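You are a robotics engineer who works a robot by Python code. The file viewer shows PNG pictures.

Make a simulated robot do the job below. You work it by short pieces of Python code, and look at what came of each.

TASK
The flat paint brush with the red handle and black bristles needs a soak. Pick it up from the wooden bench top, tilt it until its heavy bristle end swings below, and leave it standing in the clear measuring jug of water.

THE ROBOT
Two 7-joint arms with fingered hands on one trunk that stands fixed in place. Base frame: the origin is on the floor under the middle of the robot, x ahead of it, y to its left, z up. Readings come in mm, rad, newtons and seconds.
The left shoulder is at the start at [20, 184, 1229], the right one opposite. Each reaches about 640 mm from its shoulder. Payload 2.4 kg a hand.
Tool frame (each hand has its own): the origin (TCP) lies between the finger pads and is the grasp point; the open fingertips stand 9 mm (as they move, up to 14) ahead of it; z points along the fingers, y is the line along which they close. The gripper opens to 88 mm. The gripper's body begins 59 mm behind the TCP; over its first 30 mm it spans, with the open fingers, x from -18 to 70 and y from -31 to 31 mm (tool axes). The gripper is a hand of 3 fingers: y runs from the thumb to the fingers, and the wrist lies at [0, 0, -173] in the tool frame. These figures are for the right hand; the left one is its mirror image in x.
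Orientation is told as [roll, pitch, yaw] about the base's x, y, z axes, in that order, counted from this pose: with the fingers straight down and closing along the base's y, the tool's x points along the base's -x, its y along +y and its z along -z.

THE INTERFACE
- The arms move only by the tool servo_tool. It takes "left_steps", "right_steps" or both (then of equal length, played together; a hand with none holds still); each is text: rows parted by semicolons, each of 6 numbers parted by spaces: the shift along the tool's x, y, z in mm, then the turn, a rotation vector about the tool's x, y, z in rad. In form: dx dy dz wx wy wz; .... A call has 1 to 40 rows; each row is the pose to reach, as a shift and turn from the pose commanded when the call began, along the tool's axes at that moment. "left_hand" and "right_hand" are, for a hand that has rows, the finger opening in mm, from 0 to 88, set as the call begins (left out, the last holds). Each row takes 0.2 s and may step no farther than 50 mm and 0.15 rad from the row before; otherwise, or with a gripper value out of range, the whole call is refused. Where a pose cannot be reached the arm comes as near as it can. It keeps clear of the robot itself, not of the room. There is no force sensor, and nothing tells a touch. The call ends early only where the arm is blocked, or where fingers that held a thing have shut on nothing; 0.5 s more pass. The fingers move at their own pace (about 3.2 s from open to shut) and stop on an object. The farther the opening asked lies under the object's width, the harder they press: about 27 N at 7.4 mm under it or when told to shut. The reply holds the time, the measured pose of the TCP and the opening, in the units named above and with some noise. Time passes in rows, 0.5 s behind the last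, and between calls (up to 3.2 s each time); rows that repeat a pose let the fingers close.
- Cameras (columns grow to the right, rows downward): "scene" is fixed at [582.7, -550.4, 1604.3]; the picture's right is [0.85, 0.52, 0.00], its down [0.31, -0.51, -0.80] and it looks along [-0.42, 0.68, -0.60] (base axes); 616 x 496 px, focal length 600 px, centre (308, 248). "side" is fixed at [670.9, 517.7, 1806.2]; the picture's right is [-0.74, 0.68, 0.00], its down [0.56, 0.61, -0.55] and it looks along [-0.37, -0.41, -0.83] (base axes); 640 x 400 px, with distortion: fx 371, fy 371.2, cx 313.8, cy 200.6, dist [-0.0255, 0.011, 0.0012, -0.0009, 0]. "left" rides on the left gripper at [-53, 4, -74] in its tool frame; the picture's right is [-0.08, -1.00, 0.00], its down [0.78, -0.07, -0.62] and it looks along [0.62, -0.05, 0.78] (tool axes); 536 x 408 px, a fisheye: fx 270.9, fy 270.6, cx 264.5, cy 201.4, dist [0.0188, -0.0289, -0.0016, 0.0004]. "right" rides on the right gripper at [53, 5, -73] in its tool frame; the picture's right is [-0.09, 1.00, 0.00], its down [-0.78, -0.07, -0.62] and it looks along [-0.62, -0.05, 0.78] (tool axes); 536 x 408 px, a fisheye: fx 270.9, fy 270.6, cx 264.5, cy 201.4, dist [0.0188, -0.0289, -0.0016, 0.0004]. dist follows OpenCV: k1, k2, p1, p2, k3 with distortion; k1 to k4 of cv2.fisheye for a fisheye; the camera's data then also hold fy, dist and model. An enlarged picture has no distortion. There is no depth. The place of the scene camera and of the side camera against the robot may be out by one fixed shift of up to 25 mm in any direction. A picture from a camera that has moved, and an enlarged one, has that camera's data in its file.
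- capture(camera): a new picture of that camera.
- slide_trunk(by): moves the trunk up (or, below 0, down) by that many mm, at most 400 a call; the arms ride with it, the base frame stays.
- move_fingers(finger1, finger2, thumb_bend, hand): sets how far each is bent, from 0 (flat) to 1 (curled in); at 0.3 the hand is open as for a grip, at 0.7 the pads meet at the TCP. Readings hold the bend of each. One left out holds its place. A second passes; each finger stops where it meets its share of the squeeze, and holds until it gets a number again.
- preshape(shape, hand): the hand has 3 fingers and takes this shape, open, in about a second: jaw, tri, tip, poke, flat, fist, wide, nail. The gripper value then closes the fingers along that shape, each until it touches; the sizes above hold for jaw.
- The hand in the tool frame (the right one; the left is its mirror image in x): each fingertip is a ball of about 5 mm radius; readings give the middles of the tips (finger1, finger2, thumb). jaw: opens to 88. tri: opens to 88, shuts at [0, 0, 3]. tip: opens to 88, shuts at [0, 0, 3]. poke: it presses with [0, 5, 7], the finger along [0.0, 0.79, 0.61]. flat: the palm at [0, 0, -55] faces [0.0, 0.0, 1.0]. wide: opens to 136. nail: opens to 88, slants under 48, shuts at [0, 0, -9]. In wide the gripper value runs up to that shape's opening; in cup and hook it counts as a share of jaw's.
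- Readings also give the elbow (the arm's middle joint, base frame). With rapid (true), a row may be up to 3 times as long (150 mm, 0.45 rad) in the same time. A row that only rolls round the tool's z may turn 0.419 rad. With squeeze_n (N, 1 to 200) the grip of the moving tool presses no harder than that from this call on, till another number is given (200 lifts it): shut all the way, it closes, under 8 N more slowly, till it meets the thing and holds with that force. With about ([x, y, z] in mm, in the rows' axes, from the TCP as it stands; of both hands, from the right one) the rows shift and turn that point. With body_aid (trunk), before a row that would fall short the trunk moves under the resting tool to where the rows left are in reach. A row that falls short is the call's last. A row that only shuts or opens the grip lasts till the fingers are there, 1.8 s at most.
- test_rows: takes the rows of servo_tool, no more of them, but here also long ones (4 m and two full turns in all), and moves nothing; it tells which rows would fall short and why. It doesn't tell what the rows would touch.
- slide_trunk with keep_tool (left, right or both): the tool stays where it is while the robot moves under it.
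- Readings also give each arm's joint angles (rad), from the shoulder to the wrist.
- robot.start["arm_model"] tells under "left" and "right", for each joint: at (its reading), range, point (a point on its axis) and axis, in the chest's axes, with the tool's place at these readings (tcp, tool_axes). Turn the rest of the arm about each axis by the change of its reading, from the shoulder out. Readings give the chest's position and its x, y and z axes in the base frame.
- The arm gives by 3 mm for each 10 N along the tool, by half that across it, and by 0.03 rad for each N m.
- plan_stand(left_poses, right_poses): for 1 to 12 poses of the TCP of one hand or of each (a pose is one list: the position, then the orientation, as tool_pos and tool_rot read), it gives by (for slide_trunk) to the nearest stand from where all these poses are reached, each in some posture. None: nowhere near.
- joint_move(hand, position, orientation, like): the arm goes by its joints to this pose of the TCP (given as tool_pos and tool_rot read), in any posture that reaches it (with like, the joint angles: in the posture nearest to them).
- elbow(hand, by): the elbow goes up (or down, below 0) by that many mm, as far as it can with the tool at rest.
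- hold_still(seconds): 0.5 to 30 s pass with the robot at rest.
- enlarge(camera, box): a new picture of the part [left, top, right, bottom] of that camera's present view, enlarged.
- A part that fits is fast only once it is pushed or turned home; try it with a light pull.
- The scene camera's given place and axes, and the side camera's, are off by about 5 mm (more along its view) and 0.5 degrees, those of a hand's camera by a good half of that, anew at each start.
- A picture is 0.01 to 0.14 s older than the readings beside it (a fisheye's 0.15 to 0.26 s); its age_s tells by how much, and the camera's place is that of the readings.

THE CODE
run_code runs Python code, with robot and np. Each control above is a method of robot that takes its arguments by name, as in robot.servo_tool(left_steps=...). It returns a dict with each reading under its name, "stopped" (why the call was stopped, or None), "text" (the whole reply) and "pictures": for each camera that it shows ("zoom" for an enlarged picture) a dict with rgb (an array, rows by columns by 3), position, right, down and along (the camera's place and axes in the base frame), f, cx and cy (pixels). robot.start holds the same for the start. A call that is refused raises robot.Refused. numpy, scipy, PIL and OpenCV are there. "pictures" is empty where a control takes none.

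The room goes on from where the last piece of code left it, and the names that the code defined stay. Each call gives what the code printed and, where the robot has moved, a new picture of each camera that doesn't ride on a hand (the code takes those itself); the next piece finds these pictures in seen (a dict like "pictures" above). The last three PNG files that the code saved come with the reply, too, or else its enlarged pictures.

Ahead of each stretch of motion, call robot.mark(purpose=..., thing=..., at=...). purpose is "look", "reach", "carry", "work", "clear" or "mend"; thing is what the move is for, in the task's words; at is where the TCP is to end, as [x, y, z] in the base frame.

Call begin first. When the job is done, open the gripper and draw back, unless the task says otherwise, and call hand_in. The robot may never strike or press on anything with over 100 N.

Request:
begin()

```text
The code runs in /workdir/runs/start0.
time: 0.0
left_tool_pos: [334.4, 319.0, 1312.7]
left_tool_rot: [0.0, 0.001, -0.001]
left_opening: 88.0
left_shape: jaw
left_bend: [0.3, 0.3, 0.3]
left_fingertips: [[-7.5, 48.2, 2.4], [8.2, 49.5, 3.2], [-0.2, -49.9, 3.5]]
left_joint angles: [2.709, 0.099, -0.504, 1.031, 0.124, -1.682, 1.086]
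left_elbow: [139.8, 221.2, 1435.2]
right_tool_pos: [274.7, -19.5, 1319.4]
right_tool_rot: [0.0, 0.0, 0.002]
right_opening: 88.1
right_shape: jaw
right_bend: [0.3, 0.3, 0.3]
right_fingertips: [[8.1, 48.1, 4.2], [-8.2, 49.0, 4.2], [-0.5, -49.6, 3.4]]
right_joint angles: [2.805, 0.017, 0.841, 1.271, -0.262, -1.651, -0.784]
right_elbow: [113.9, -169.0, 1447.3]
trunk travel left (down, up): [-442.0, 388.0]
chest position: [0.4, -0.2, 1229.7]
chest axes: [[1.0, 0.0, -0.0002], [0.0, 1.0, -0.0001], [0.0002, 0.0001, 1.0]]
at 0 s; pictures: scene, side
```

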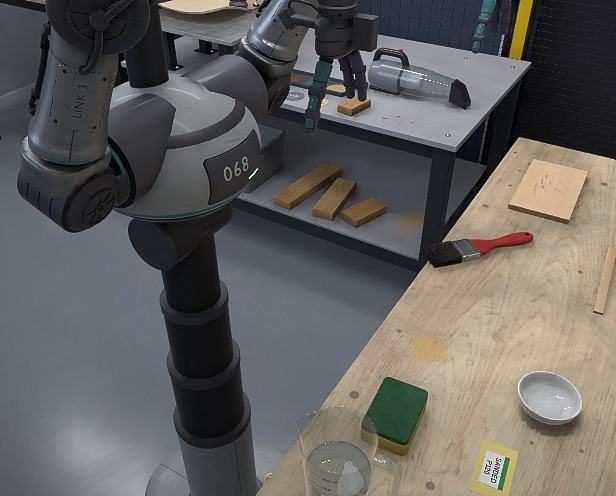

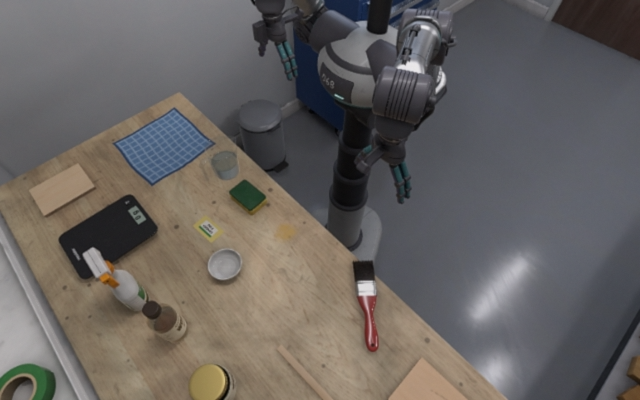

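```python
from PIL import Image
import json
print(robot.start.keys())
print(robot.start['arm_model'])
for k,v in robot.start['pictures'].items():
    print(k,{a:b for a,b in v.items() if a!='rgb'})
Z={}
def zoom(cam,box,name):
    r=robot.enlarge(camera=cam,box=box)
    p=r['pictures']['zoom']; Z[name]=p
    Image.fromarray(p['rgb']).save(name+'.png')
    print(name,p['rgb'].shape,{a:b for a,b in p.items() if a!='rgb'})
    return p
zoom('scene',[415,200,545,300],'sb')
zoom('side',[315,250,420,360],'db')
zoom('scene',[270,376,430,496],'sj')
```

```text
dict_keys(['stopped', 'text', 'time', 'left_tool_pos', 'left_tool_rot', 'left_opening', 'left_shape', 'left_bend', 'left_fingertips', 'left_joint angles', 'left_elbow', 'right_tool_pos', 'right_tool_rot', 'right_opening', 'right_shape', 'right_bend', 'right_fingertips', 'right_joint angles', 'right_elbow', 'trunk travel left (down, up)', 'chest position', 'chest axes', 'pictures', 'arm_model'])
{'left': {'at': [2.7091, 0.10036, -0.50388, 1.03097, 0.12392, -1.68267, 1.08542], 'range': [[-1.15192, 2.96706], [-0.40143, 2.56563], [-2.56563, 2.56563], [0.03491, 2.51327], [-2.86234, 2.86234], [-2.00713, 2.00713], [-3.00197, 3.00197]], 'point': [[19.7, 123.1, 0.2], [19.7, 184.2, 0.2], [49.6, 191.4, 65.1], [139.7, 220.7, 205.6], [200.8, 249.3, 239.4], [332.7, 318.9, 256.2], [332.8, 318.9, 201.2]], 'axis': [[0.0, -1.0, -0.0001], [-0.908, 0.0, 0.4189], [-0.4168, -0.1001, -0.9035], [-0.4751, 0.8713, 0.1226], [-0.879, -0.4635, -0.112], [0.4664, -0.8846, 0.0001], [-0.0004, -0.0001, 1.0]], 'slides': [False, False, False, False, False, False, False], 'tcp': [332.8, 318.9, 83.1], 'tool_axes': [[-1.0, 0.0001, -0.0004], [0.0001, 1.0, 0.0001], [0.0004, 0.0001, -1.0]]}, 'right': {'at': [2.80457, 0.01745, 0.84055, 1.2706, -0.26162, -1.65038,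 -0.78418], 'range': [[-1.15192, 2.96706], [-0.40143, 2.56563], [-2.56563, 2.56563], [0.03491, 2.51327], [-2.86234, 2.86234], [-2.00713, 2.00713], [-3.00197, 3.00197]], 'point': [[19.7, -123.3, 0.2], [19.7, -184.4, 0.2], [43.4, -185.7, 67.9], [115.4, -169.1, 220.5], [168.4, -125.4, 251.4], [274.0, -19.3, 263.4], [274.1, -19.3, 208.4]], 'axis': [[0.0, -1.0, -0.0001], [0.9438, 0.0, -0.3305], [0.3305, -0.0175, 0.9437], [-0.6993, 0.6669, 0.2573], [0.7032, 0.7064, 0.0803], [0.7087, -0.7055, 0.0006], [0.001, 0.0002, -1.0]], 'slides': [False, False, False, False, False, False, False], 'tcp': [274.2, -19.3, 90.4], 'tool_axes': [[-1.0, -0.001, -0.001], [-0.001, 1.0, 0.0002], [0.001, 0.0002, -1.0]]}}
scene {'position': array([ 582.7, -550.4, 1604.3]), 'right': array([0.8533, 0.5214, 0.    ]), 'down': array([ 0.3132, -0.5126, -0.7994]), 'along': array([-0.4168,  0.6822, -0.6007]), 'f': 599.6, 'cx': 308.0, 'cy': 248.0, 'age_s': 0.052}
right {'position': array([ 223.4,  -15.3, 1391.4]), 'right': array([ 0.0854,  0.9964, -0.0011]), 'down': array([ 0.781 , -0.0663,  0.6211]), 'along': array([ 0.6187, -0.0539, -0.7838]), 'f': 270.9, 'cx': 264.5, 'cy': 201.4, 'fy': 270.6, 'dist': array([ 0.0188, -0.0289, -0.0016,  0.0004]), 'model': 'fisheye', 'age_s': 0.247}
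left {'position': array([ 385.6,  324.2, 1384.1]), 'right': array([ 8.470e-02, -9.964e-01, -5.000e-04]), 'down': array([-0.7808, -0.0666,  0.6212]), 'along': array([-0.619 , -0.0522, -0.7837]), 'f': 270.9, 'cx': 264.5, 'cy': 201.4, 'fy': 270.6, 'dist': array([ 0.0188, -0.0289, -0.0016,  0.0004]), 'model': 'fisheye', 'age_s': 0.234}
side {'position': array([ 670.9,  517.7, 1806.2]), 'right': array([-0.7373,  0.6756,  0.    ]), 'down': array([ 0.5629,  0.6144, -0.5528]), 'along': array([-0.3735, -0.4076, -0.8333]), 'f': 371.0, 'cx': 313.8, 'cy': 200.6, 'fy': 371.2, 'dist': array([-0.0255,  0.011 ,  0.0012, -0.0009,  0.    ]), 'model': 'radial', 'age_s': 0.03}
sb (496, 616, 3) {'position': array([ 582.7, -550.4, 1604.3]), 'right': array([0.8533, 0.5214, 0.    ]), 'down': array([ 0.3132, -0.5126, -0.7994]), 'along': array([-0.4168,  0.6822, -0.6007]), 'f': 2841.4, 'cx': -507.0, 'cy': 238.5, 'age_s': 0.052}
db (397, 640, 3) {'position': array([ 670.9,  517.7, 1806.2]), 'right': array([-0.7373,  0.6756,  0.    ]), 'down': array([ 0.5629,  0.6144, -0.5528]), 'along': array([-0.3735, -0.4076, -0.8333]), 'f': 1329.8, 'cx': 126.3, 'cy': -177.0, 'age_s': 0.03}
sj (496, 616, 3) {'position': array([ 582.7, -550.4, 1604.3]), 'right': array([0.8533, 0.5214, 0.    ]), 'down': array([ 0.3132, -0.5126, -0.7994]), 'along': array([-0.4168,  0.6822, -0.6007]), 'f': 2308.6, 'cx': 146.3, 'cy': -458.8, 'age_s': 0.052}
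at 0 s; pictures: sb.png, db.png, sj.png
```

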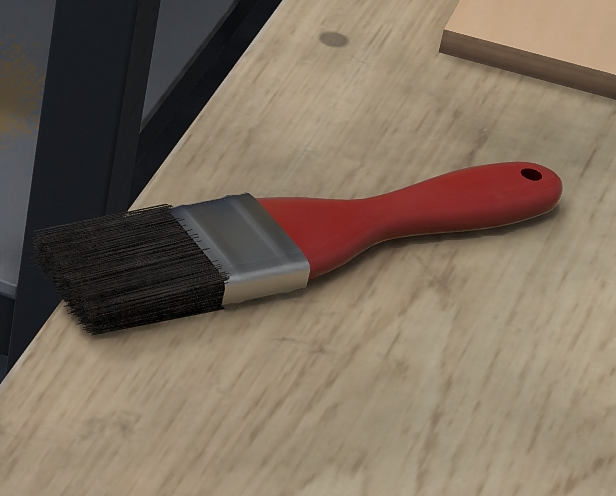

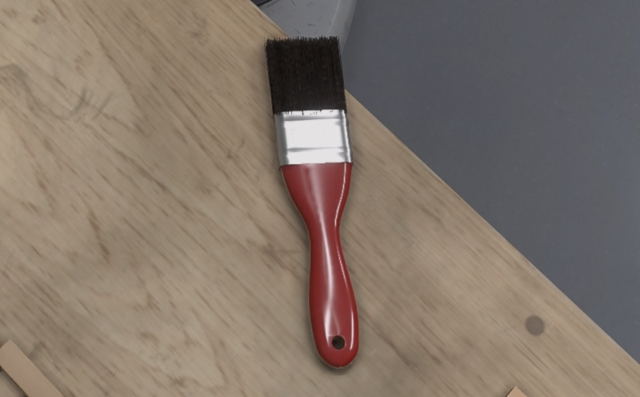

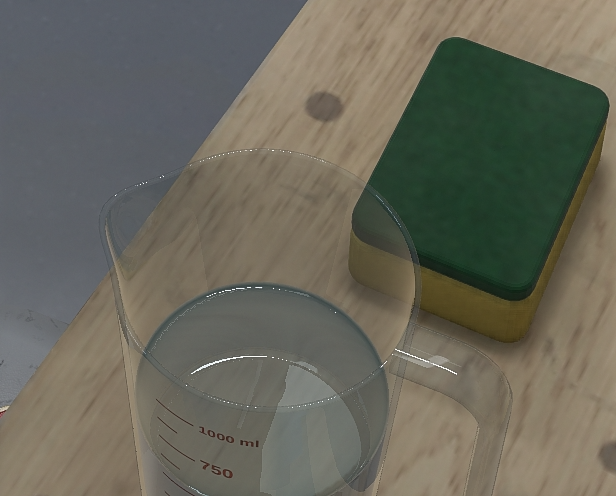

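```python
zoom('side',[190,135,280,220],'dj')
for c in ['left','right']:
    p=robot.capture(camera=c)['pictures'][c]; Z[c+'0']=p
    Image.fromarray(p['rgb']).resize((1072,816)).save(c+'0.png')
```

```text
dj (397, 640, 3) {'position': array([ 670.9,  517.7, 1806.2]), 'right': array([-0.7373,  0.6756,  0.    ]), 'down': array([ 0.5629,  0.6144, -0.5528]), 'along': array([-0.3735, -0.4076, -0.8333]), 'f': 1726.2, 'cx': 687.3, 'cy': 306.3, 'age_s': 0.03}
at 0 s; pictures: dj.png, left0.png, right0.png
```

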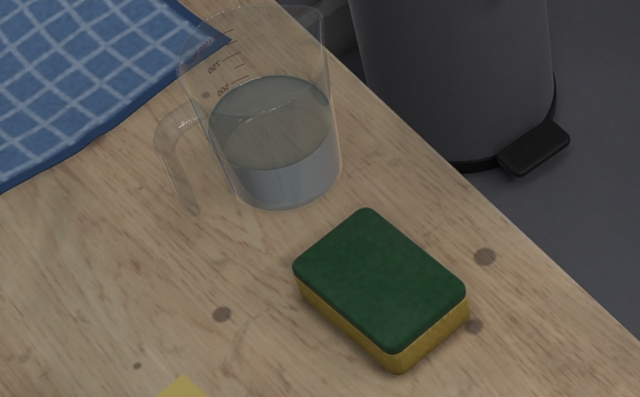

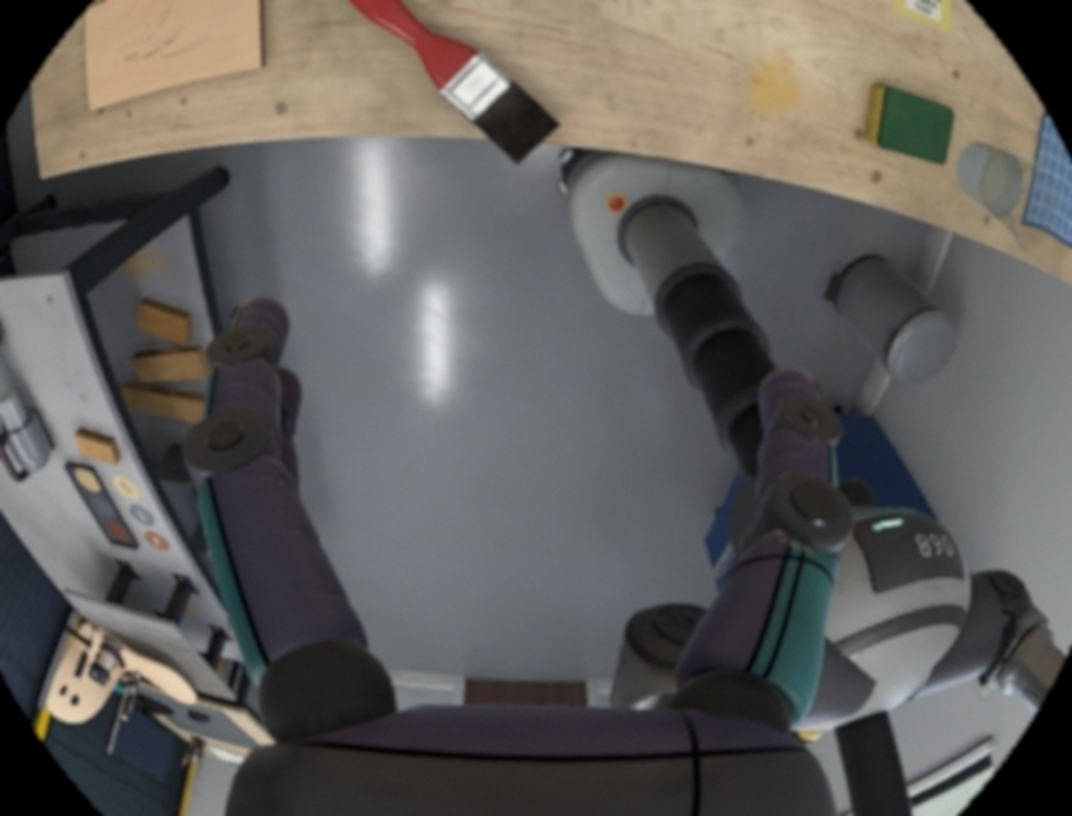

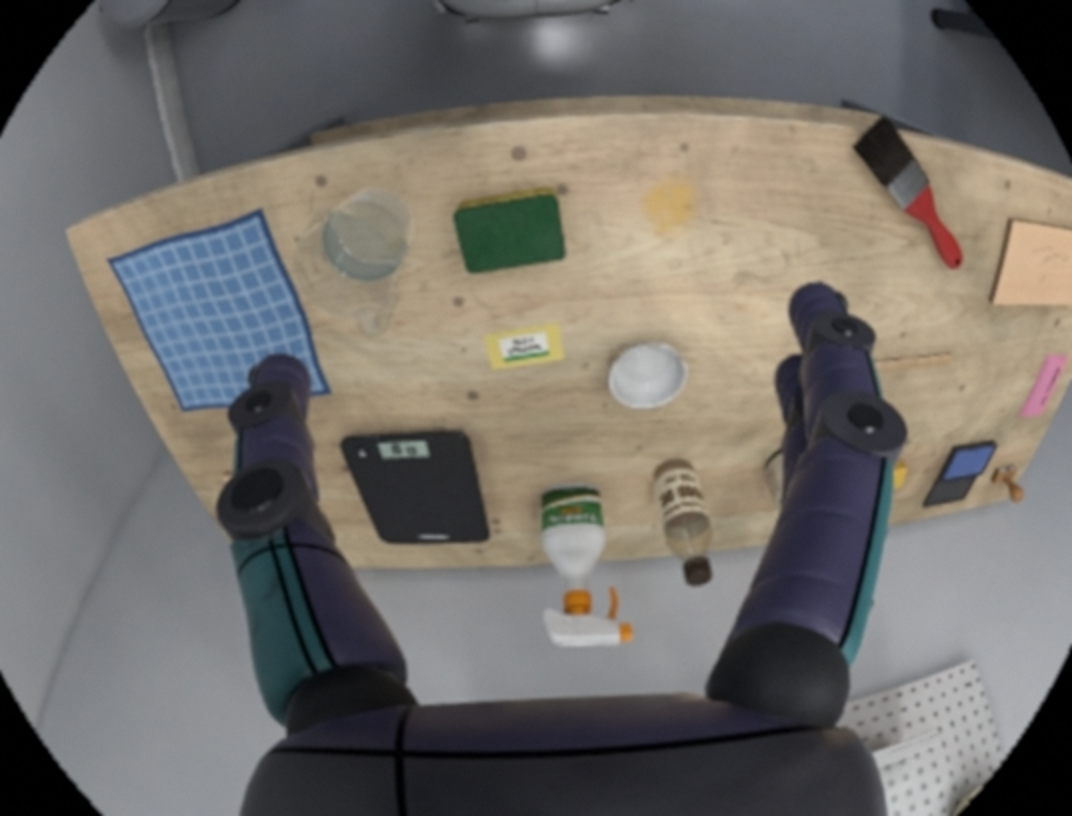

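```python
zoom('right',[405,45,515,145],'rb')
zoom('right',[135,65,295,185],'rj')
zoom('left',[130,0,290,100],'lb')
```

```text
rb (536, 536, 3) {'position': array([ 223.4,  -15.3, 1391.4]), 'right': array([ 0.0854,  0.9964, -0.0011]), 'down': array([ 0.781 , -0.0663,  0.6211]), 'along': array([ 0.6187, -0.0539, -0.7838]), 'f': 462.1, 'cx': -267.5, 'cy': 572.5, 'age_s': 0.247}
rj (536, 536, 3) {'position': array([ 223.4,  -15.3, 1391.4]), 'right': array([ 0.0854,  0.9964, -0.0011]), 'down': array([ 0.781 , -0.0663,  0.6211]), 'along': array([ 0.6187, -0.0539, -0.7838]), 'f': 771.2, 'cx': 440.7, 'cy': 523.8, 'age_s': 0.247}
lb (536, 536, 3) {'position': array([ 385.6,  324.2, 1384.1]), 'right': array([ 8.470e-02, -9.964e-01, -5.000e-04]), 'down': array([-0.7808, -0.0666,  0.6212]), 'along': array([-0.619 , -0.0522, -0.7837]), 'f': 658.1, 'cx': 458.8, 'cy': 741.4, 'age_s': 0.234}
at 0 s; pictures: rb.png, rj.png, lb.png
```

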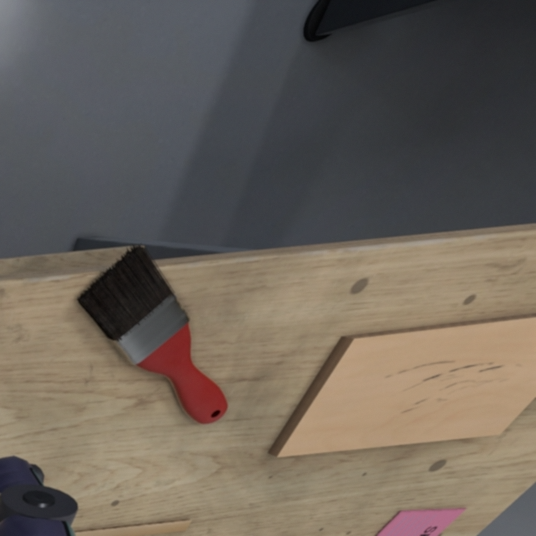

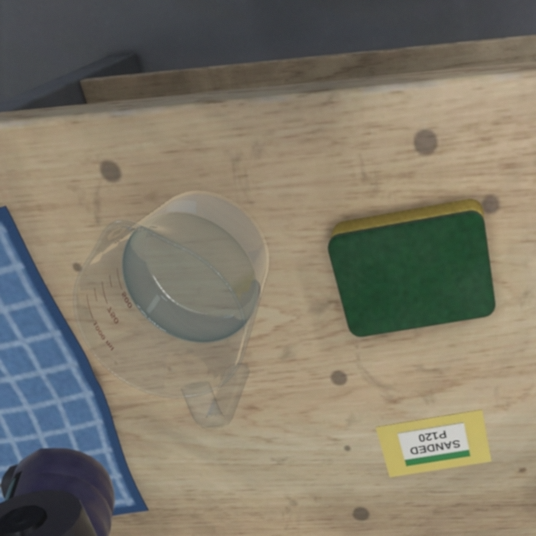

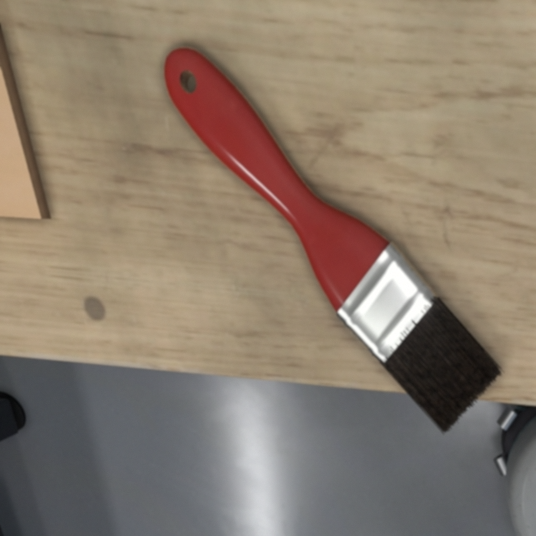

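```python
import cv2
from scipy.spatial.transform import Rotation as Rot
from scipy.optimize import least_squares
np.set_printoptions(precision=3,suppress=True,linewidth=150)
def ray(p,uv):
    if isinstance(p,str): p=Z[p]
    d=p['along']+p['right']*(uv[0]-p['cx'])/p['f']+p['down']*(uv[1]-p['cy'])/p.get('fy',p['f'])
    return np.array(p['position'],float),d/np.linalg.norm(d)
def proj(p,X):
    if isinstance(p,str): p=Z[p]
    d=np.array(X,float)-p['position']
    z=d@p['along']
    return np.stack([p['cx']+p['f']*(d@p['right'])/z,p['cy']+p.get('fy',p['f'])*(d@p['down'])/z],-1)
def tri(obs):
    A=np.zeros((3,3));b=np.zeros(3)
    rs=[ray(k,v) for k,v in obs.items()]
    for o,d in rs:
        M=np.eye(3)-np.outer(d,d);A+=M;b+=M@o
    X=np.linalg.solve(A,b)
    return X,[round(float(np.linalg.norm(np.cross(X-o,d))),1) for o,d in rs]
def onz(p,uv,z):
    o,d=ray(p,uv);return o+d*(z-o[2])/d[2]
F={
'hole':dict(sb=(531,174),db=(338,342),rb=(216,413),lb=(187.5,81)),
'knot1':dict(sb=(333,39),db=(535,325),rb=(359.5,286),lb=(94.5,308)),
'fer_hl':dict(sb=(250,194),db=(352,163),rb=(188,322),lb=(339,311)),
'fer_hr':dict(sb=(309,263),db=(281,165),rb=(137,365),lb=(389,244)),
'knot2':dict(sj=(324,106),dj=(485,256),rj=(425.5,142)),
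'knot3':dict(dj=(222,314),rj=(339,377.5),sj=(612,455)),
'knot4':dict(dj=(474,326),rj=(491,203.5)),
}
for k,v in F.items():
    print(k,tri(v))
    a={i:j for i,j in v.items() if i[0] in 'sd'}
    b={i:j for i,j in v.items() if i[0] in 'lr'}
    if len(a)>1: print('   fixed',tri(a))
    if len(b)>1: print('   hands',tri(b))
```

```text
hole (array([438.745, 468.199, 920.948]), [17.3, 3.5, 8.7, 11.0])
   fixed (array([449.736, 467.544, 934.803]), [4.0, 4.0])
   hands (array([429.807, 464.448, 918.127]), [1.4, 1.4])
knot1 (array([334.156, 544.932, 909.446]), [16.1, 3.0, 8.8, 10.0])
   fixed (array([345.443, 544.745, 921.82 ]), [3.3, 3.3])
   hands (array([326.083, 541.158, 906.051]), [1.4, 1.4])
fer_hl (array([347.014, 394.219, 924.197]), [15.3, 2.7, 8.5, 9.8])
   fixed (array([357.369, 396.239, 934.058]), [3.6, 3.6])
   hands (array([339.116, 390.613, 920.52 ]), [1.9, 1.9])
fer_hr (array([381.942, 364.303, 923.018]), [15.0, 4.3, 8.0, 10.4])
   fixed (array([392.776, 364.777, 933.355]), [3.1, 3.1])
   hands (array([373.488, 361.709, 919.865]), [2.1, 2.1])
knot2 (array([335.468, -32.807, 907.66 ]), [8.4, 4.4, 9.8])
   fixed (array([342.306, -32.574, 914.427]), [2.4, 2.4])
knot3 (array([ 483.496, -109.656,  903.696]), [5.7, 10.4, 8.8])
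   fixed (array([ 489.284, -109.454,  913.006]), [2.4, 2.4])
knot4 (array([369.226,  -0.869, 899.104]), [5.5, 5.5])
at 0 s; pictures: none, as the robot has not moved
```

```python
zoom('side',[195,125,255,190],'dj2')
zoom('right',[140,85,225,175],'rj2')
zoom('left',[410,10,536,135],'lj')
```

```text
dj2 (397, 640, 3) {'position': array([ 670.9,  517.7, 1806.2]), 'right': array([-0.737,  0.676,  0.   ]), 'down': array([ 0.563,  0.614, -0.553]), 'along': array([-0.373, -0.408, -0.833]), 'f': 2255.4, 'cx': 860.6, 'cy': 461.0, 'age_s': 0.03}
rj2 (536, 536, 3) {'position': array([ 223.4,  -15.3, 1391.4]), 'right': array([ 0.085,  0.996, -0.001]), 'down': array([ 0.781, -0.066,  0.621]), 'along': array([ 0.619, -0.054, -0.784]), 'f': 1349.4, 'cx': 724.6, 'cy': 668.6, 'age_s': 0.247}
lj (536, 536, 3) {'position': array([ 385.6,  324.2, 1384.1]), 'right': array([ 0.085, -0.996, -0.001]), 'down': array([-0.781, -0.067,  0.621]), 'along': array([-0.619, -0.052, -0.784]), 'f': 287.1, 'cx': -79.8, 'cy': 615.4, 'age_s': 0.234}
at 0 s; pictures: dj2.png, rj2.png, lj.png
```

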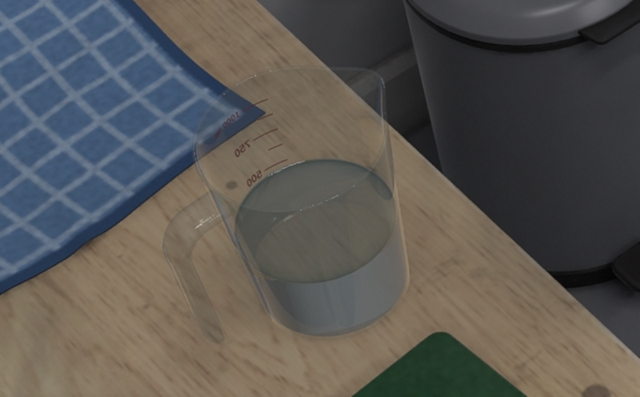

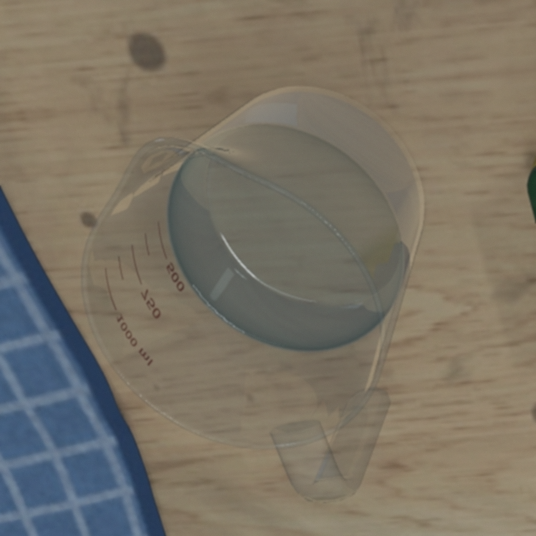

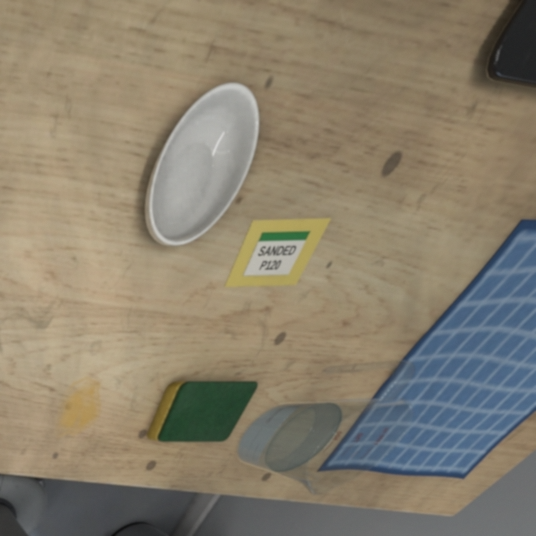

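```python
zoom('scene',[440,380,600,496],'sl')
zoom('side',[160,190,300,290],'dl')
zoom('scene',[480,130,616,240],'sp')
```

```text
sl (496, 616, 3) {'position': array([ 582.7, -550.4, 1604.3]), 'right': array([0.853, 0.521, 0.   ]), 'down': array([ 0.313, -0.513, -0.799]), 'along': array([-0.417,  0.682, -0.601]), 'f': 2308.6, 'cx': -508.2, 'cy': -458.8, 'age_s': 0.052}
dl (397, 640, 3) {'position': array([ 670.9,  517.7, 1806.2]), 'right': array([-0.737,  0.676,  0.   ]), 'down': array([ 0.563,  0.614, -0.553]), 'along': array([-0.373, -0.408, -0.833]), 'f': 1467.9, 'cx': 652.4, 'cy': 42.1, 'age_s': 0.03}
sp (496, 616, 3) {'position': array([ 582.7, -550.4, 1604.3]), 'right': array([0.853, 0.521, 0.   ]), 'down': array([ 0.313, -0.513, -0.799]), 'along': array([-0.417,  0.682, -0.601]), 'f': 2703.9, 'cx': -772.8, 'cy': 532.1, 'age_s': 0.052}
at 0 s; pictures: sl.png, dl.png, sp.png
```

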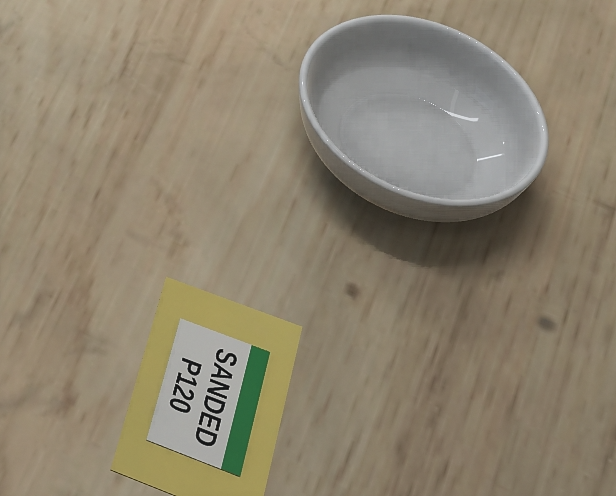

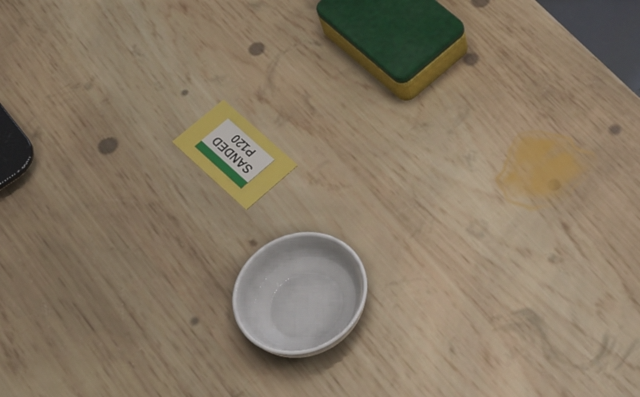

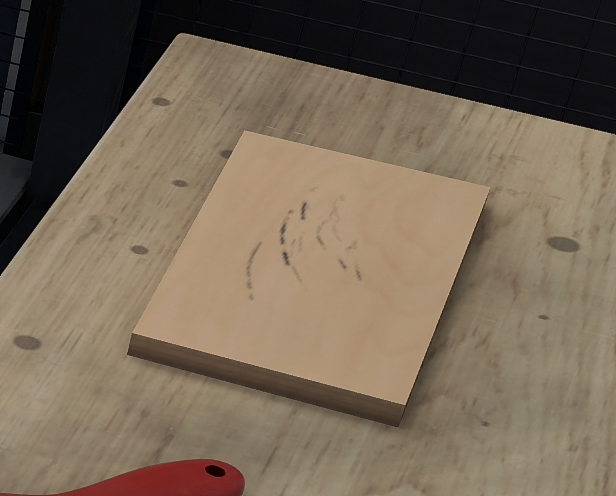

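```python
F={
'hole':dict(sb=(531,174),db=(338,342),rb=(216,413),lb=(187.5,81)),
'fer_hl':dict(sb=(250,194),db=(352,163),rb=(188,322),lb=(339,311)),
'fer_hr':dict(sb=(309,263),db=(281,165),rb=(137,365),lb=(389,244)),
'T_knot1':dict(sb=(333,39),db=(535,325),rb=(359.5,286),lb=(94.5,308)),
'T_knot2':dict(sj=(324,106),dj=(485,256),rj=(425.5,142),lj=(151,465.5)),
'T_knot3':dict(dj=(222,314),rj=(339,377.5),lj=(280,338.5)),
'T_knot5':dict(dl=(108,145.5),rj=(361,513.5),lj=(391.5,163.5)),
'T_knot6':dict(dl=(184.5,92.5),rj=(347,448),lj=(329,264.5)),
'T_knot7':dict(dl=(194.5,321),sl=(546.5,323.5),lj=(268.5,81.5)),
'T_knot8':dict(dl=(253,242.5),sl=(353,290),rj=(522,470)),
'T_lab1':dict(sl=(167,277.5),dl=(297,166),rj=(483,410.5),lj=(225,287)),
'T_lab2':dict(sl=(302,326.5),dl=(247.5,207.5),rj=(491.5,461.5),lj=(253,220)),
'T_lab3':dict(sl=(110.5,470.5),dl=(223.5,99.5),rj=(376.5,427),lj=(297,284.5)),
'T_lab4':dict(dl=(172,141),rj=(389.5,477),lj=(331.5,218)),
'T_knot9':dict(sp=(139,250),rb=(469.5,299.5)),
'T_knot10':dict(sp=(563,244),rb=(437.5,465)),
'ply1':dict(sp=(132.5,333),rb=(353.5,337.5),lb=(42,218)),
'T_knot11':dict(rj=(110.5,171),lj=(266.5,477.5)),
'T_knot12':dict(rj2=(88,219),dj2=(231.5,185)),
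}
cams='sdrl'
def corrected(p,c,par):
    i=cams.index(c)
    dp=par[3+6*i:6+6*i].copy(); dr=par[6+6*i:9+6*i]
    if c in 'sd': dp=dp+par[:3]
    R=Rot.from_rotvec(dr).as_matrix()
    q=dict(p);q['position']=p['position']+dp
    for a in ['right','down','along']: q[a]=R@p[a]
    return q
names=list(F)
X0=np.array([tri(F[n])[0] for n in names])
def res(x):
    par=x[:27]; zt=x[27]; X=x[28:].reshape(-1,3)
    r=list(par[:3]/15)
    for i,c in enumerate(cams):
        s=1 if c in 'sd' else .55
        r+=list(par[3+6*i:6+6*i]/(3.5*s))+list(par[6+6*i:9+6*i]/(0.0055*s))
    for n,P in zip(names,X):
        for k,uv in F[n].items():
            q=corrected(Z[k],k[0],par)
            r+=list((proj(q,P)-uv)/(2.5 if n.startswith('fer') else 1.0))
        if n.startswith('T_'): r.append((P[2]-zt)/0.4)
    return np.array(r)
sol=least_squares(res,np.r_[np.zeros(27),905,X0.ravel()],x_scale='jac',loss='soft_l1',f_scale=2)
par=sol.x[:27];zt=sol.x[27]
print(par[:3]);print(par[3:].reshape(4,6));print('zt',zt,sol.cost)
C=np.linalg.inv(sol.jac.T@sol.jac);sd=np.sqrt(np.diag(C));print('sd',sd[27:34])
for n,P in zip(names,sol.x[28:].reshape(-1,3)): print(n,P,[np.round(proj(corrected(Z[k],k[0],par),P)-uv,1).tolist() for k,uv in F[n].items()])
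ZC={k:corrected(v,k[0],par) for k,v in Z.items() if k not in('left0','right0')}
```

```text
[-14.258   2.803 -16.12 ]
[[-2.738  1.779 -4.114 -0.003  0.003  0.003]
 [ 1.917 -1.614  3.021 -0.001 -0.001 -0.001]
 [-1.382 -0.55   0.029 -0.003  0.     0.001]
 [ 1.645  0.503  0.206 -0.001 -0.002  0.001]]
zt 897.5840023457531 14.283194399935546
sd [2.768 1.972 2.278 2.805 1.983 2.286 3.023]
hole [431.565 467.336 911.612] [[0.2, -0.0], [-0.0, 0.1], [-0.1, 0.2], [0.0, 0.3]]
fer_hl [339.467 393.823 912.432] [[-0.5, 0.2], [-2.3, -0.9], [0.7, -1.3], [-1.8, -0.8]]
fer_hr [374.422 363.478 911.649] [[0.2, -0.2], [0.6, -0.6], [-0.7, -1.3], [-0.0, -0.9]]
T_knot1 [326.203 545.637 897.603] [[0.5, -0.1], [0.4, -0.1], [-0.3, -0.5], [0.3, -0.0]]
T_knot2 [325.898 -35.371 897.632] [[0.2, 0.2], [-0.1, -0.2], [0.2, -0.3], [0.0, 0.0]]
T_knot3 [ 473.69  -111.557  897.527] [[0.3, -0.1], [0.1, 0.1], [0.3, -0.1]]
T_knot5 [ 596.228 -114.044  897.477] [[0.5, -0.1], [0.2, 0.4], [0.5, 0.2]]
T_knot6 [ 532.963 -115.172  897.472] [[0.4, -0.2], [0.4, 0.2], [0.7, 0.1]]
T_knot7 [623.971  38.391 897.447] [[-0.3, -0.1], [0.1, -0.3], [0.3, 0.2]]
T_knot8 [564.241  17.07  897.578] [[-0.4, -0.1], [-0.4, 0.2], [0.9, 0.4]]
T_lab1 [508.154 -11.281 897.613] [[0.3, -0.0], [0.2, -0.6], [-0.4, -0.7], [-0.6, -1.0]]
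T_lab2 [553.348  -6.685 897.866] [[-0.5, 0.1], [-1.3, 1.6], [0.1, -0.5], [-0.3, 0.3]]
T_lab3 [516.199 -91.256 897.632] [[0.2, -0.1], [-0.3, 0.1], [-0.9, 0.1], [-0.9, 0.0]]
T_lab4 [561.752 -86.725 897.638] [[-0.1, 0.3], [-0.2, -0.2], [-0.1, 0.1]]
T_knot9 [346.213 654.551 897.578] [[0.1, -0.2], [-0.3, -0.4]]
T_knot10 [521.486 766.922 897.583] [[-0.1, 0.2], [0.2, 0.3]]
ply1 [368.857 559.217 909.338] [[-0.6, 0.2], [0.2, 0.8], [-0.2, -0.1]]
T_knot11 [ 325.961 -225.478  897.593] [[0.1, -0.3], [0.3, -0.4]]
T_knot12 [ 381.029 -267.747  897.531] [[-0.1, 0.3], [0.5, -0.1]]
at 0 s; pictures: none, as the robot has not moved
```

```python
def ortho(p,c,ex,ey,w,h,s=4):
    u,v=np.meshgrid((np.arange(w*s)/s-w/2),(np.arange(h*s)/s-h/2))
    X=np.array(c)+u[...,None]*np.array(ex)+v[...,None]*np.array(ey)
    uv=proj(p,X).astype(np.float32)
    return cv2.remap(p['rgb'],uv[...,0],uv[...,1],cv2.INTER_CUBIC)
hole=np.array([431.565,467.336,906]); fm=np.array([356.95,378.65,906])
ax=(hole-fm);ax/=np.linalg.norm(ax);print(ax,np.degrees(np.arctan2(ax[1],ax[0])))
ay=np.array([ax[1],-ax[0],0])
ims=[]
for k in ['lb','db']:
    im=ortho(ZC[k],fm+ax*20,ax,ay,260,80).copy()
    for t in range(-110,151,10):
        x=int((t-20+130)*4); cv2.line(im,(x,0),(x,8),(255,255,255),1); 
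        if t%20==0: cv2.putText(im,str(t),(x-10,22),0,.4,(255,255,255))
    cv2.line(im,(0,160),(1040,160),(0,255,0),1)
    ims.append(im)
Image.fromarray(np.vstack(ims)).save('o.png')
# jug
rim={'sj':[(262,149),(200,157),(320,161),(370,187),(405,228),(420,280),(412,330),(380,375),(330,400),(270,410),(210,398),(165,374),(135,340)],
'dj2':[(290,68),(250,76),(215,105),(196,150),(210,190),(250,209),(300,208),(345,190)],
'rj2':[(83,270),(95,335),(130,388),(180,425),(240,446),(381,330),(365,270),(330,222),(280,189)]}
water={'sj':[(255,287),(200,299),(155,335),(137,390),(320,300),(365,340),(388,400)],
'dj2':[(320,159),(270,172),(237,225),(260,270),(310,282),(360,267),(394,215),(370,172)],
'rj2':[(169,215),(190,280),(240,330),(310,350),(380,322),(408,260),(265,124),(340,150),(385,195)]}
base={'dj2':[(330,335),(290,327),(380,317),(405,287)],'rj2':[(300,86),(360,107),(405,152),(424,205),(260,95)]}
J={}
for nm,dd,z0 in [('rim',rim,1050),('water',water,960),('base',base,900)]:
    def rr(x):
        z=x[2] if nm!='base' else 900
        return [np.linalg.norm(onz(ZC[k],uv,z)[:2]-x[:2])-x[3] for k,l in dd.items() for uv in l]
    s=least_squares(rr,[370,-180,z0,50]);print(nm,s.x,np.round(s.fun,1));J[nm]=s.x
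```

```text
[0.644 0.765 0.   ] 49.92478612651991
rim [ 378.673 -178.86  1006.256   44.399] [ 0.4  1.5 -0.5 -0.   0.  -0.   0.3  0.7 -0.2 -0.  -0.1  0.4  0.2 -0.9  0.6 -2.  -1.7  0.7  0.6 -0.1 -0.4  0.   0.3  0.8  0.5  0.5 -1.  -0.4  0.1
 -0.4]
water [ 378.765 -179.154  946.041   38.639] [-0.7 -0.3  0.1 -0.  -0.1 -0.8  0.   0.4  1.7 -1.  -0.5 -0.3  0.  -0.6 -0.5 -0.2 -0.5  0.   0.2  0.5  2.   0.1  0.   0.6]
base [ 377.621 -179.2    903.709   36.477] [-0.3 -0.2 -1.  -0.4  0.3 -0.4  0.2  1.7  0.1]
at 0 s; pictures: o.png
```

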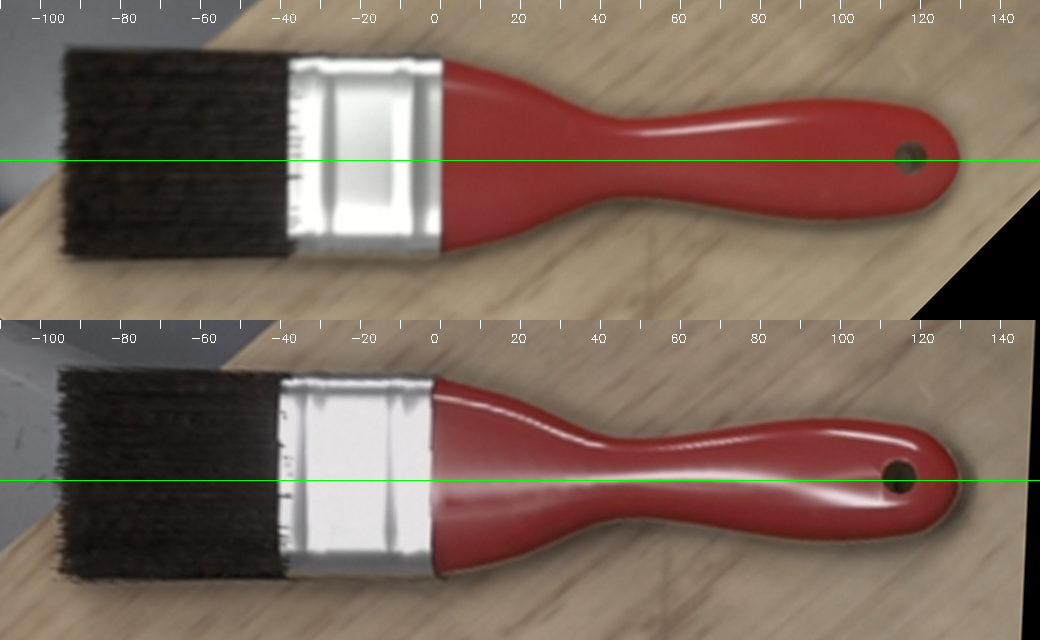

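```python
R0=np.diag([-1.,1,-1])
def Rof(rpy): return Rot.from_euler('xyz',rpy).as_matrix()@R0
def rpyof(R): return Rot.from_matrix(R@R0).as_euler('xyz')
yaw=np.arctan2(ax[1],ax[0])
G=fm+ax*52;G[2]=911;print(G)
JC=np.array([378.5,-179,0])
print(robot.plan_stand(left_poses=[[*G,0,0,yaw]])['text'])
for h in [-30,-50,-70]:
    print(h,robot.plan_stand(left_poses=[[378.5,-179,1175,0,-1.5,np.radians(h)],[378.5,-179,1045,0,-1.5,np.radians(h)]])['text'])
AM=robot.start['arm_model']
def fk(q,side='left',chest=np.array([0.4,-0.2,1229.7])):
    m=AM[side];R=np.eye(3);t=np.zeros(3);pts=[]
    for i in range(7):
        p=np.array(m['point'][i]);a=np.array(m['axis'][i]);a=a/np.linalg.norm(a)
        pts.append(R@p+t+chest)
        Ri=Rot.from_rotvec(a*(q[i]-m['at'][i])).as_matrix()
        t=R@(p-Ri@p)+t;R=R@Ri
    return R@np.array(m['tcp'])+t+chest,R@np.array(m['tool_axes']).T,np.array(pts)
def rows_from(p0,Rc,poses):
    out=[]
    for p,R in poses:
        d=Rc.T@(np.array(p)-p0);w=Rot.from_matrix(Rc.T@R).as_rotvec()
        out.append(' '.join(f'{v:.2f}' for v in d)+' '+' '.join(f'{v:.4f}' for v in w))
    return '; '.join(out)
p0=np.array(robot.start['left_tool_pos']);Rc=Rof(robot.start['left_tool_rot'])
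Rg=Rof([0,0,yaw])
print(robot.test_rows(left_steps=rows_from(p0,Rc,[(G+[0,0,100],Rg),(G+[0,0,50],Rg),(G,Rg)]))['text'])
```

```text
[390.427 418.44  911.   ]
by: None
-30 by: -100.0
-50 by: 0.0
-70 by: 0.0
every row is in reach
left fingertips at the last pose, as now bent (base frame): [[357.0, 456.0, 907.0], [347.0, 444.0, 907.0], [428.0, 386.0, 907.0]]
at 0 s; pictures: scene, side
```

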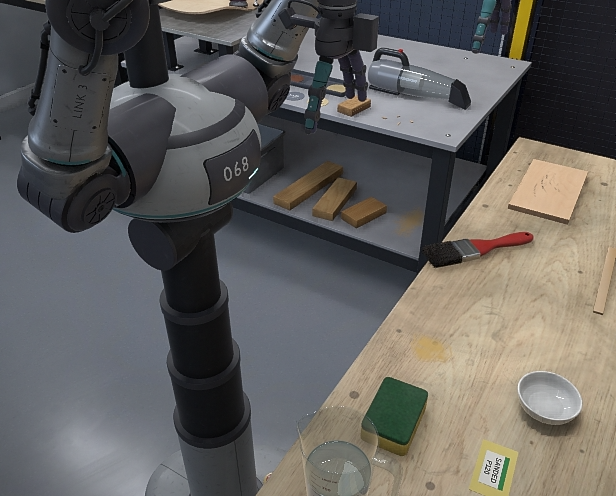

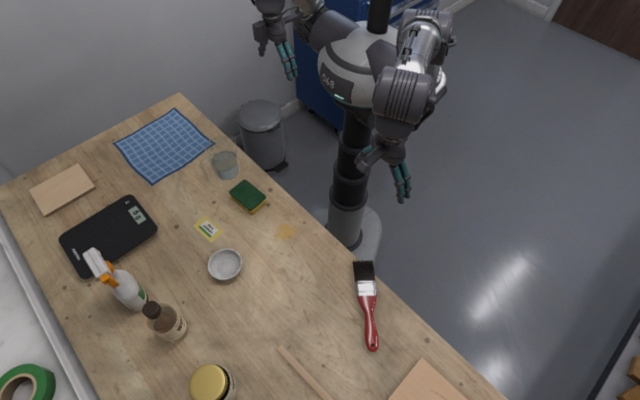

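```python
qs=np.array(AM['left']['at']);lo,hi=np.array(AM['left']['range']).T
for e in [0.035,0.2,0.4,0.6,0.8,1.0,1.4]:
    q=qs.copy();q[3]=e;P=fk(q)[2];print(e,np.linalg.norm(P[5]-P[1]))
def ik(p,R,q0,dz=0,side='left'):
    ch=np.array([0.4,-0.2,1229.7+dz])
    def r(q):
        t,Rr,_=fk(q,side,ch)
        return np.r_[t-p,200*Rot.from_matrix(Rr.T@R).as_rotvec(),2*(q-q0)]
    s=least_squares(r,np.clip(q0,lo+1e-3,hi-1e-3),bounds=(lo,hi))
    return s.x,np.linalg.norm(s.fun[:6]),fk(s.x,side,ch)[2]
for dz in [0,-60,-120,-180]:
    q=qs.copy()
    for t in np.linspace(0,1,15):
        q,e,P=ik((p0+[0,0,dz])*(1-t)+G*t,Rof([0,0,yaw*t]),q,dz)
    print(dz,q,e,P[3],np.linalg.norm(P[5]-P[1]))
for pit in [0,-0.1,-0.2,-0.3]:
    print(pit,robot.plan_stand(left_poses=[[*G,0,pit,yaw]])['text'])
```

```text
0.035 460.91777092370904
0.2 463.00572099633433
0.4 461.32092259089285
0.6 455.0340760832728
0.8 444.2083072468863
1.0 428.9523591824676
1.4 385.8065097321132
0 [ 1.394  0.474 -0.37   0.382  0.512 -1.074  1.776] 0.1802938844476469 [ 221.11   301.62  1169.245] 461.65703313023863
-60 [ 1.729  0.419 -0.458  0.763  0.463 -1.016  1.701] 0.023097852802890468 [ 234.91   291.994 1180.537] 446.56031262559145
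-120 [ 1.929  0.385 -0.531  0.875  0.419 -1.09   1.698] 0.012252514632439827 [ 231.003  286.057 1164.892] 439.0124802536563
-180 [ 2.071  0.362 -0.588  0.867  0.375 -1.226  1.717] 0.009156898859151472 [ 222.342  282.244 1135.728] 439.590014500357
0 by: None
-0.1 by: -100.0
-0.2 by: -100.0
-0.3 by: -100.0
at 0 s; pictures: scene, side
```

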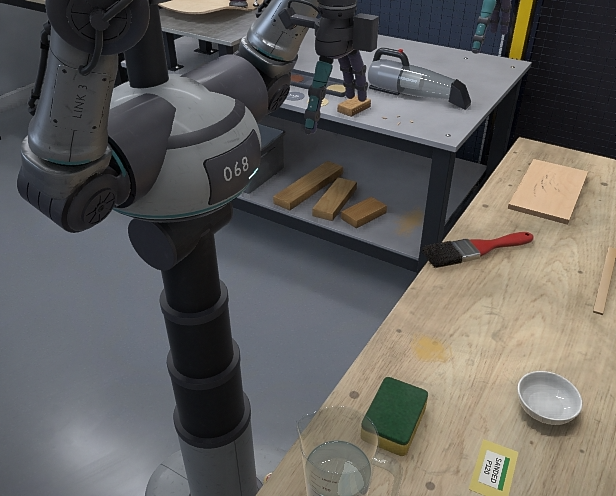

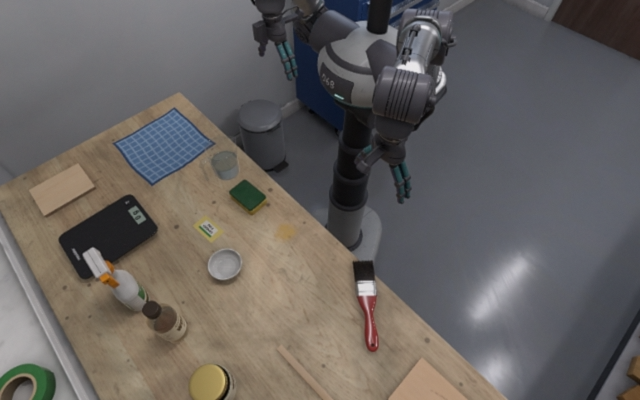

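```python
def sm(t): 
    t=np.clip(t,0,1);return t*t*(3-2*t)
q=qs.copy()
for t in np.linspace(0,1,15):
    q,e,P=ik((p0+[0,0,-100])*(1-t)+G*t,Rof([0,0,yaw*t]),q,-100)
qg=q.copy();print(qg)
for up in [140]:
  for h in [-40,-65,-90]:
    q=qg.copy();print('up',up,'h',h)
    A=G+[0,0,up];B=JC+[0,0,1178]
    for i,t in enumerate(np.linspace(0,1,25)):
        q,e,P=ik(A*(1-t)+B*t,Rof([0,-1.5*t,yaw*(1-t)+np.radians(h)*t]),q,up-100)
        if i%4==0: print(round(t,2),q,round(e,1),P[3],P[5])
    u=np.array([np.cos(np.radians(h)),np.sin(np.radians(h)),0])
    for t in np.linspace(0,1,6):
        q,e,P=ik(B+t*(u*35+[0,0,-135]),Rof([0,-1.5+.2*t,np.radians(h)]),q,up-100)
    print('end',q,round(e,1),P[3],P[5])
```

```text
[ 1.87   0.395 -0.508  0.852  0.433 -1.058  1.696]
up 140 h -40
0.0 [ 1.87   0.395 -0.508  0.852  0.433 -1.058  1.696] 0.0 [ 233.117  287.901 1311.707] [ 390.372  418.469 1224.1  ]
0.17 [ 2.239  0.069 -0.385  1.641  0.441 -0.419  1.528] 0.0 [ 221.893  210.333 1398.378] [ 353.3    294.376 1239.882]
0.33 [ 2.433 -0.109 -0.107  2.02   0.445  0.054  1.494] 0.0 [ 194.682  160.683 1433.905] [ 308.417  191.017 1245.235]
0.5 [ 2.529 -0.273  0.18   2.182  0.439  0.425  1.537] 0.0 [ 172.822  114.857 1442.573] [ 266.899  109.564 1241.144]
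0.67 [ 2.541 -0.401  0.425  2.167  0.455  0.73   1.497] 0.0 [ 161.693   80.525 1434.718] [ 239.041   45.559 1229.179]
0.83 [ 2.381 -0.401  0.62   2.001  0.368  1.005  1.285] 0.0 [ 183.179   76.477 1410.486] [ 231.631   -9.934 1211.394]
1.0 [ 2.086 -0.401  0.756  1.67   0.057  1.082  1.072] 0.0 [ 214.923   73.951 1358.517] [ 246.237  -67.993 1190.22 ]
end [ 1.456 -0.401  0.779  1.098 -0.094  0.774  0.747] 0.0 [ 229.593   73.557 1227.086] [ 277.525  -94.272 1089.284]
up 140 h -65
0.0 [ 1.87   0.395 -0.508  0.852  0.433 -1.058  1.696] 0.0 [ 233.117  287.901 1311.707] [ 390.372  418.469 1224.1  ]
0.17 [ 2.251  0.099 -0.366  1.646  0.413 -0.406  1.463] 0.0 [ 219.812  216.92  1400.098] [ 351.614  296.989 1239.882]
0.33 [ 2.446  0.007 -0.074  2.035  0.352  0.088  1.364] 0.0 [ 193.371  187.519 1436.889] [ 305.141  202.616 1245.234]
0.5 [ 2.492 -0.036  0.203  2.211  0.228  0.478  1.342] 0.0 [ 184.937  169.963 1444.692] [ 267.481  135.236 1241.141]
0.67 [ 2.424 -0.087  0.409  2.202  0.041  0.752  1.317] 0.0 [ 194.272  152.843 1433.037] [ 252.342   85.611 1229.173]
0.83 [ 2.266 -0.135  0.549  2.007 -0.256  0.867  1.309] 0.0 [ 214.992  138.212 1403.469] [ 266.074   38.459 1211.392]
1.0 [ 2.017 -0.224  0.662  1.58  -0.722  0.82   1.485] 0.0 [ 236.198  115.226 1350.468] [ 305.555  -22.491 1190.225]
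end [ 1.535 -0.401  0.548  1.006 -0.918  0.551  1.585] 0.0 [ 234.035   77.941 1239.876] [ 322.829  -59.522 1089.295]
up 140 h -90
0.0 [ 1.87   0.395 -0.508  0.852  0.433 -1.058  1.696] 0.0 [ 233.117  287.901 1311.707] [ 390.372  418.469 1224.1  ]
0.17 [ 2.262  0.129 -0.347  1.649  0.384 -0.397  1.399] 0.0 [ 217.7    223.533 1401.474] [ 350.123  299.718 1239.882]
0.33 [ 2.454  0.115 -0.05   2.038  0.261  0.092  1.236] 0.0 [ 190.93   212.788 1436.959] [ 303.58   214.567 1245.233]
0.5 [2.46  0.182 0.221 2.198 0.037 0.422 1.139] 0.0 [ 188.836  221.621 1437.331] [ 273.604  160.174 1241.138]
0.67 [ 2.299  0.259  0.476  2.14  -0.293  0.533  1.066] 0.0 [ 210.392  233.586 1408.645] [ 276.566  120.169 1229.17 ]
0.83 [ 1.911  0.339  0.896  1.836 -0.862  0.315  1.144] 0.0 [ 244.634  244.189 1332.2  ] [ 315.439   71.426 1211.394]
1.0 [ 1.134  0.037  1.942  1.162 -0.855 -0.593  0.327] 0.0 [ 241.639  168.527 1177.163] [ 378.422   -6.326 1190.251]
end [ 1.036 -0.39   1.982  0.305 -0.831 -0.832 -0.159] 0.3 [ 208.102   70.944 1170.94 ] [ 378.065  -47.09  1089.483]
at 0 s; pictures: none, as the robot has not moved
```

```python
for h in [-40,-50,-60]:
    poses=[(G+[0,0,200],Rg),(G+[0,0,100],Rg)]
    A=G+[0,0,100];B=JC+[0,0,1178-40]
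    for t in np.linspace(0,1,25)[1:]:
        poses.append((A*(1-t)+B*t,Rof([0,-1.5*t,yaw*(1-t)+np.radians(h)*t])))
    u=np.array([np.cos(np.radians(h)),np.sin(np.radians(h)),0])
    for t in np.linspace(0,1,6)[1:]:
        poses.append((B+t*(u*35+[0,0,-135]),Rof([0,-1.5+.2*t,np.radians(h)])))
    print(h,robot.test_rows(left_steps=rows_from(p0,Rc,poses))['text'])
```

```text
-40 every row is in reach
left fingertips at the last pose, as now bent (base frame): [[440.0, -167.0, 1009.0], [437.0, -164.0, 994.0], [375.0, -242.0, 1001.0]]
-50 every row is in reach
left fingertips at the last pose, as now bent (base frame): [[441.0, -178.0, 1009.0], [439.0, -175.0, 994.0], [364.0, -240.0, 1001.0]]
-60 every row is in reach
left fingertips at the last pose, as now bent (base frame): [[440.0, -189.0, 1009.0], [438.0, -185.0, 994.0], [354.0, -237.0, 1001.0]]
at 0 s; pictures: scene, side
```

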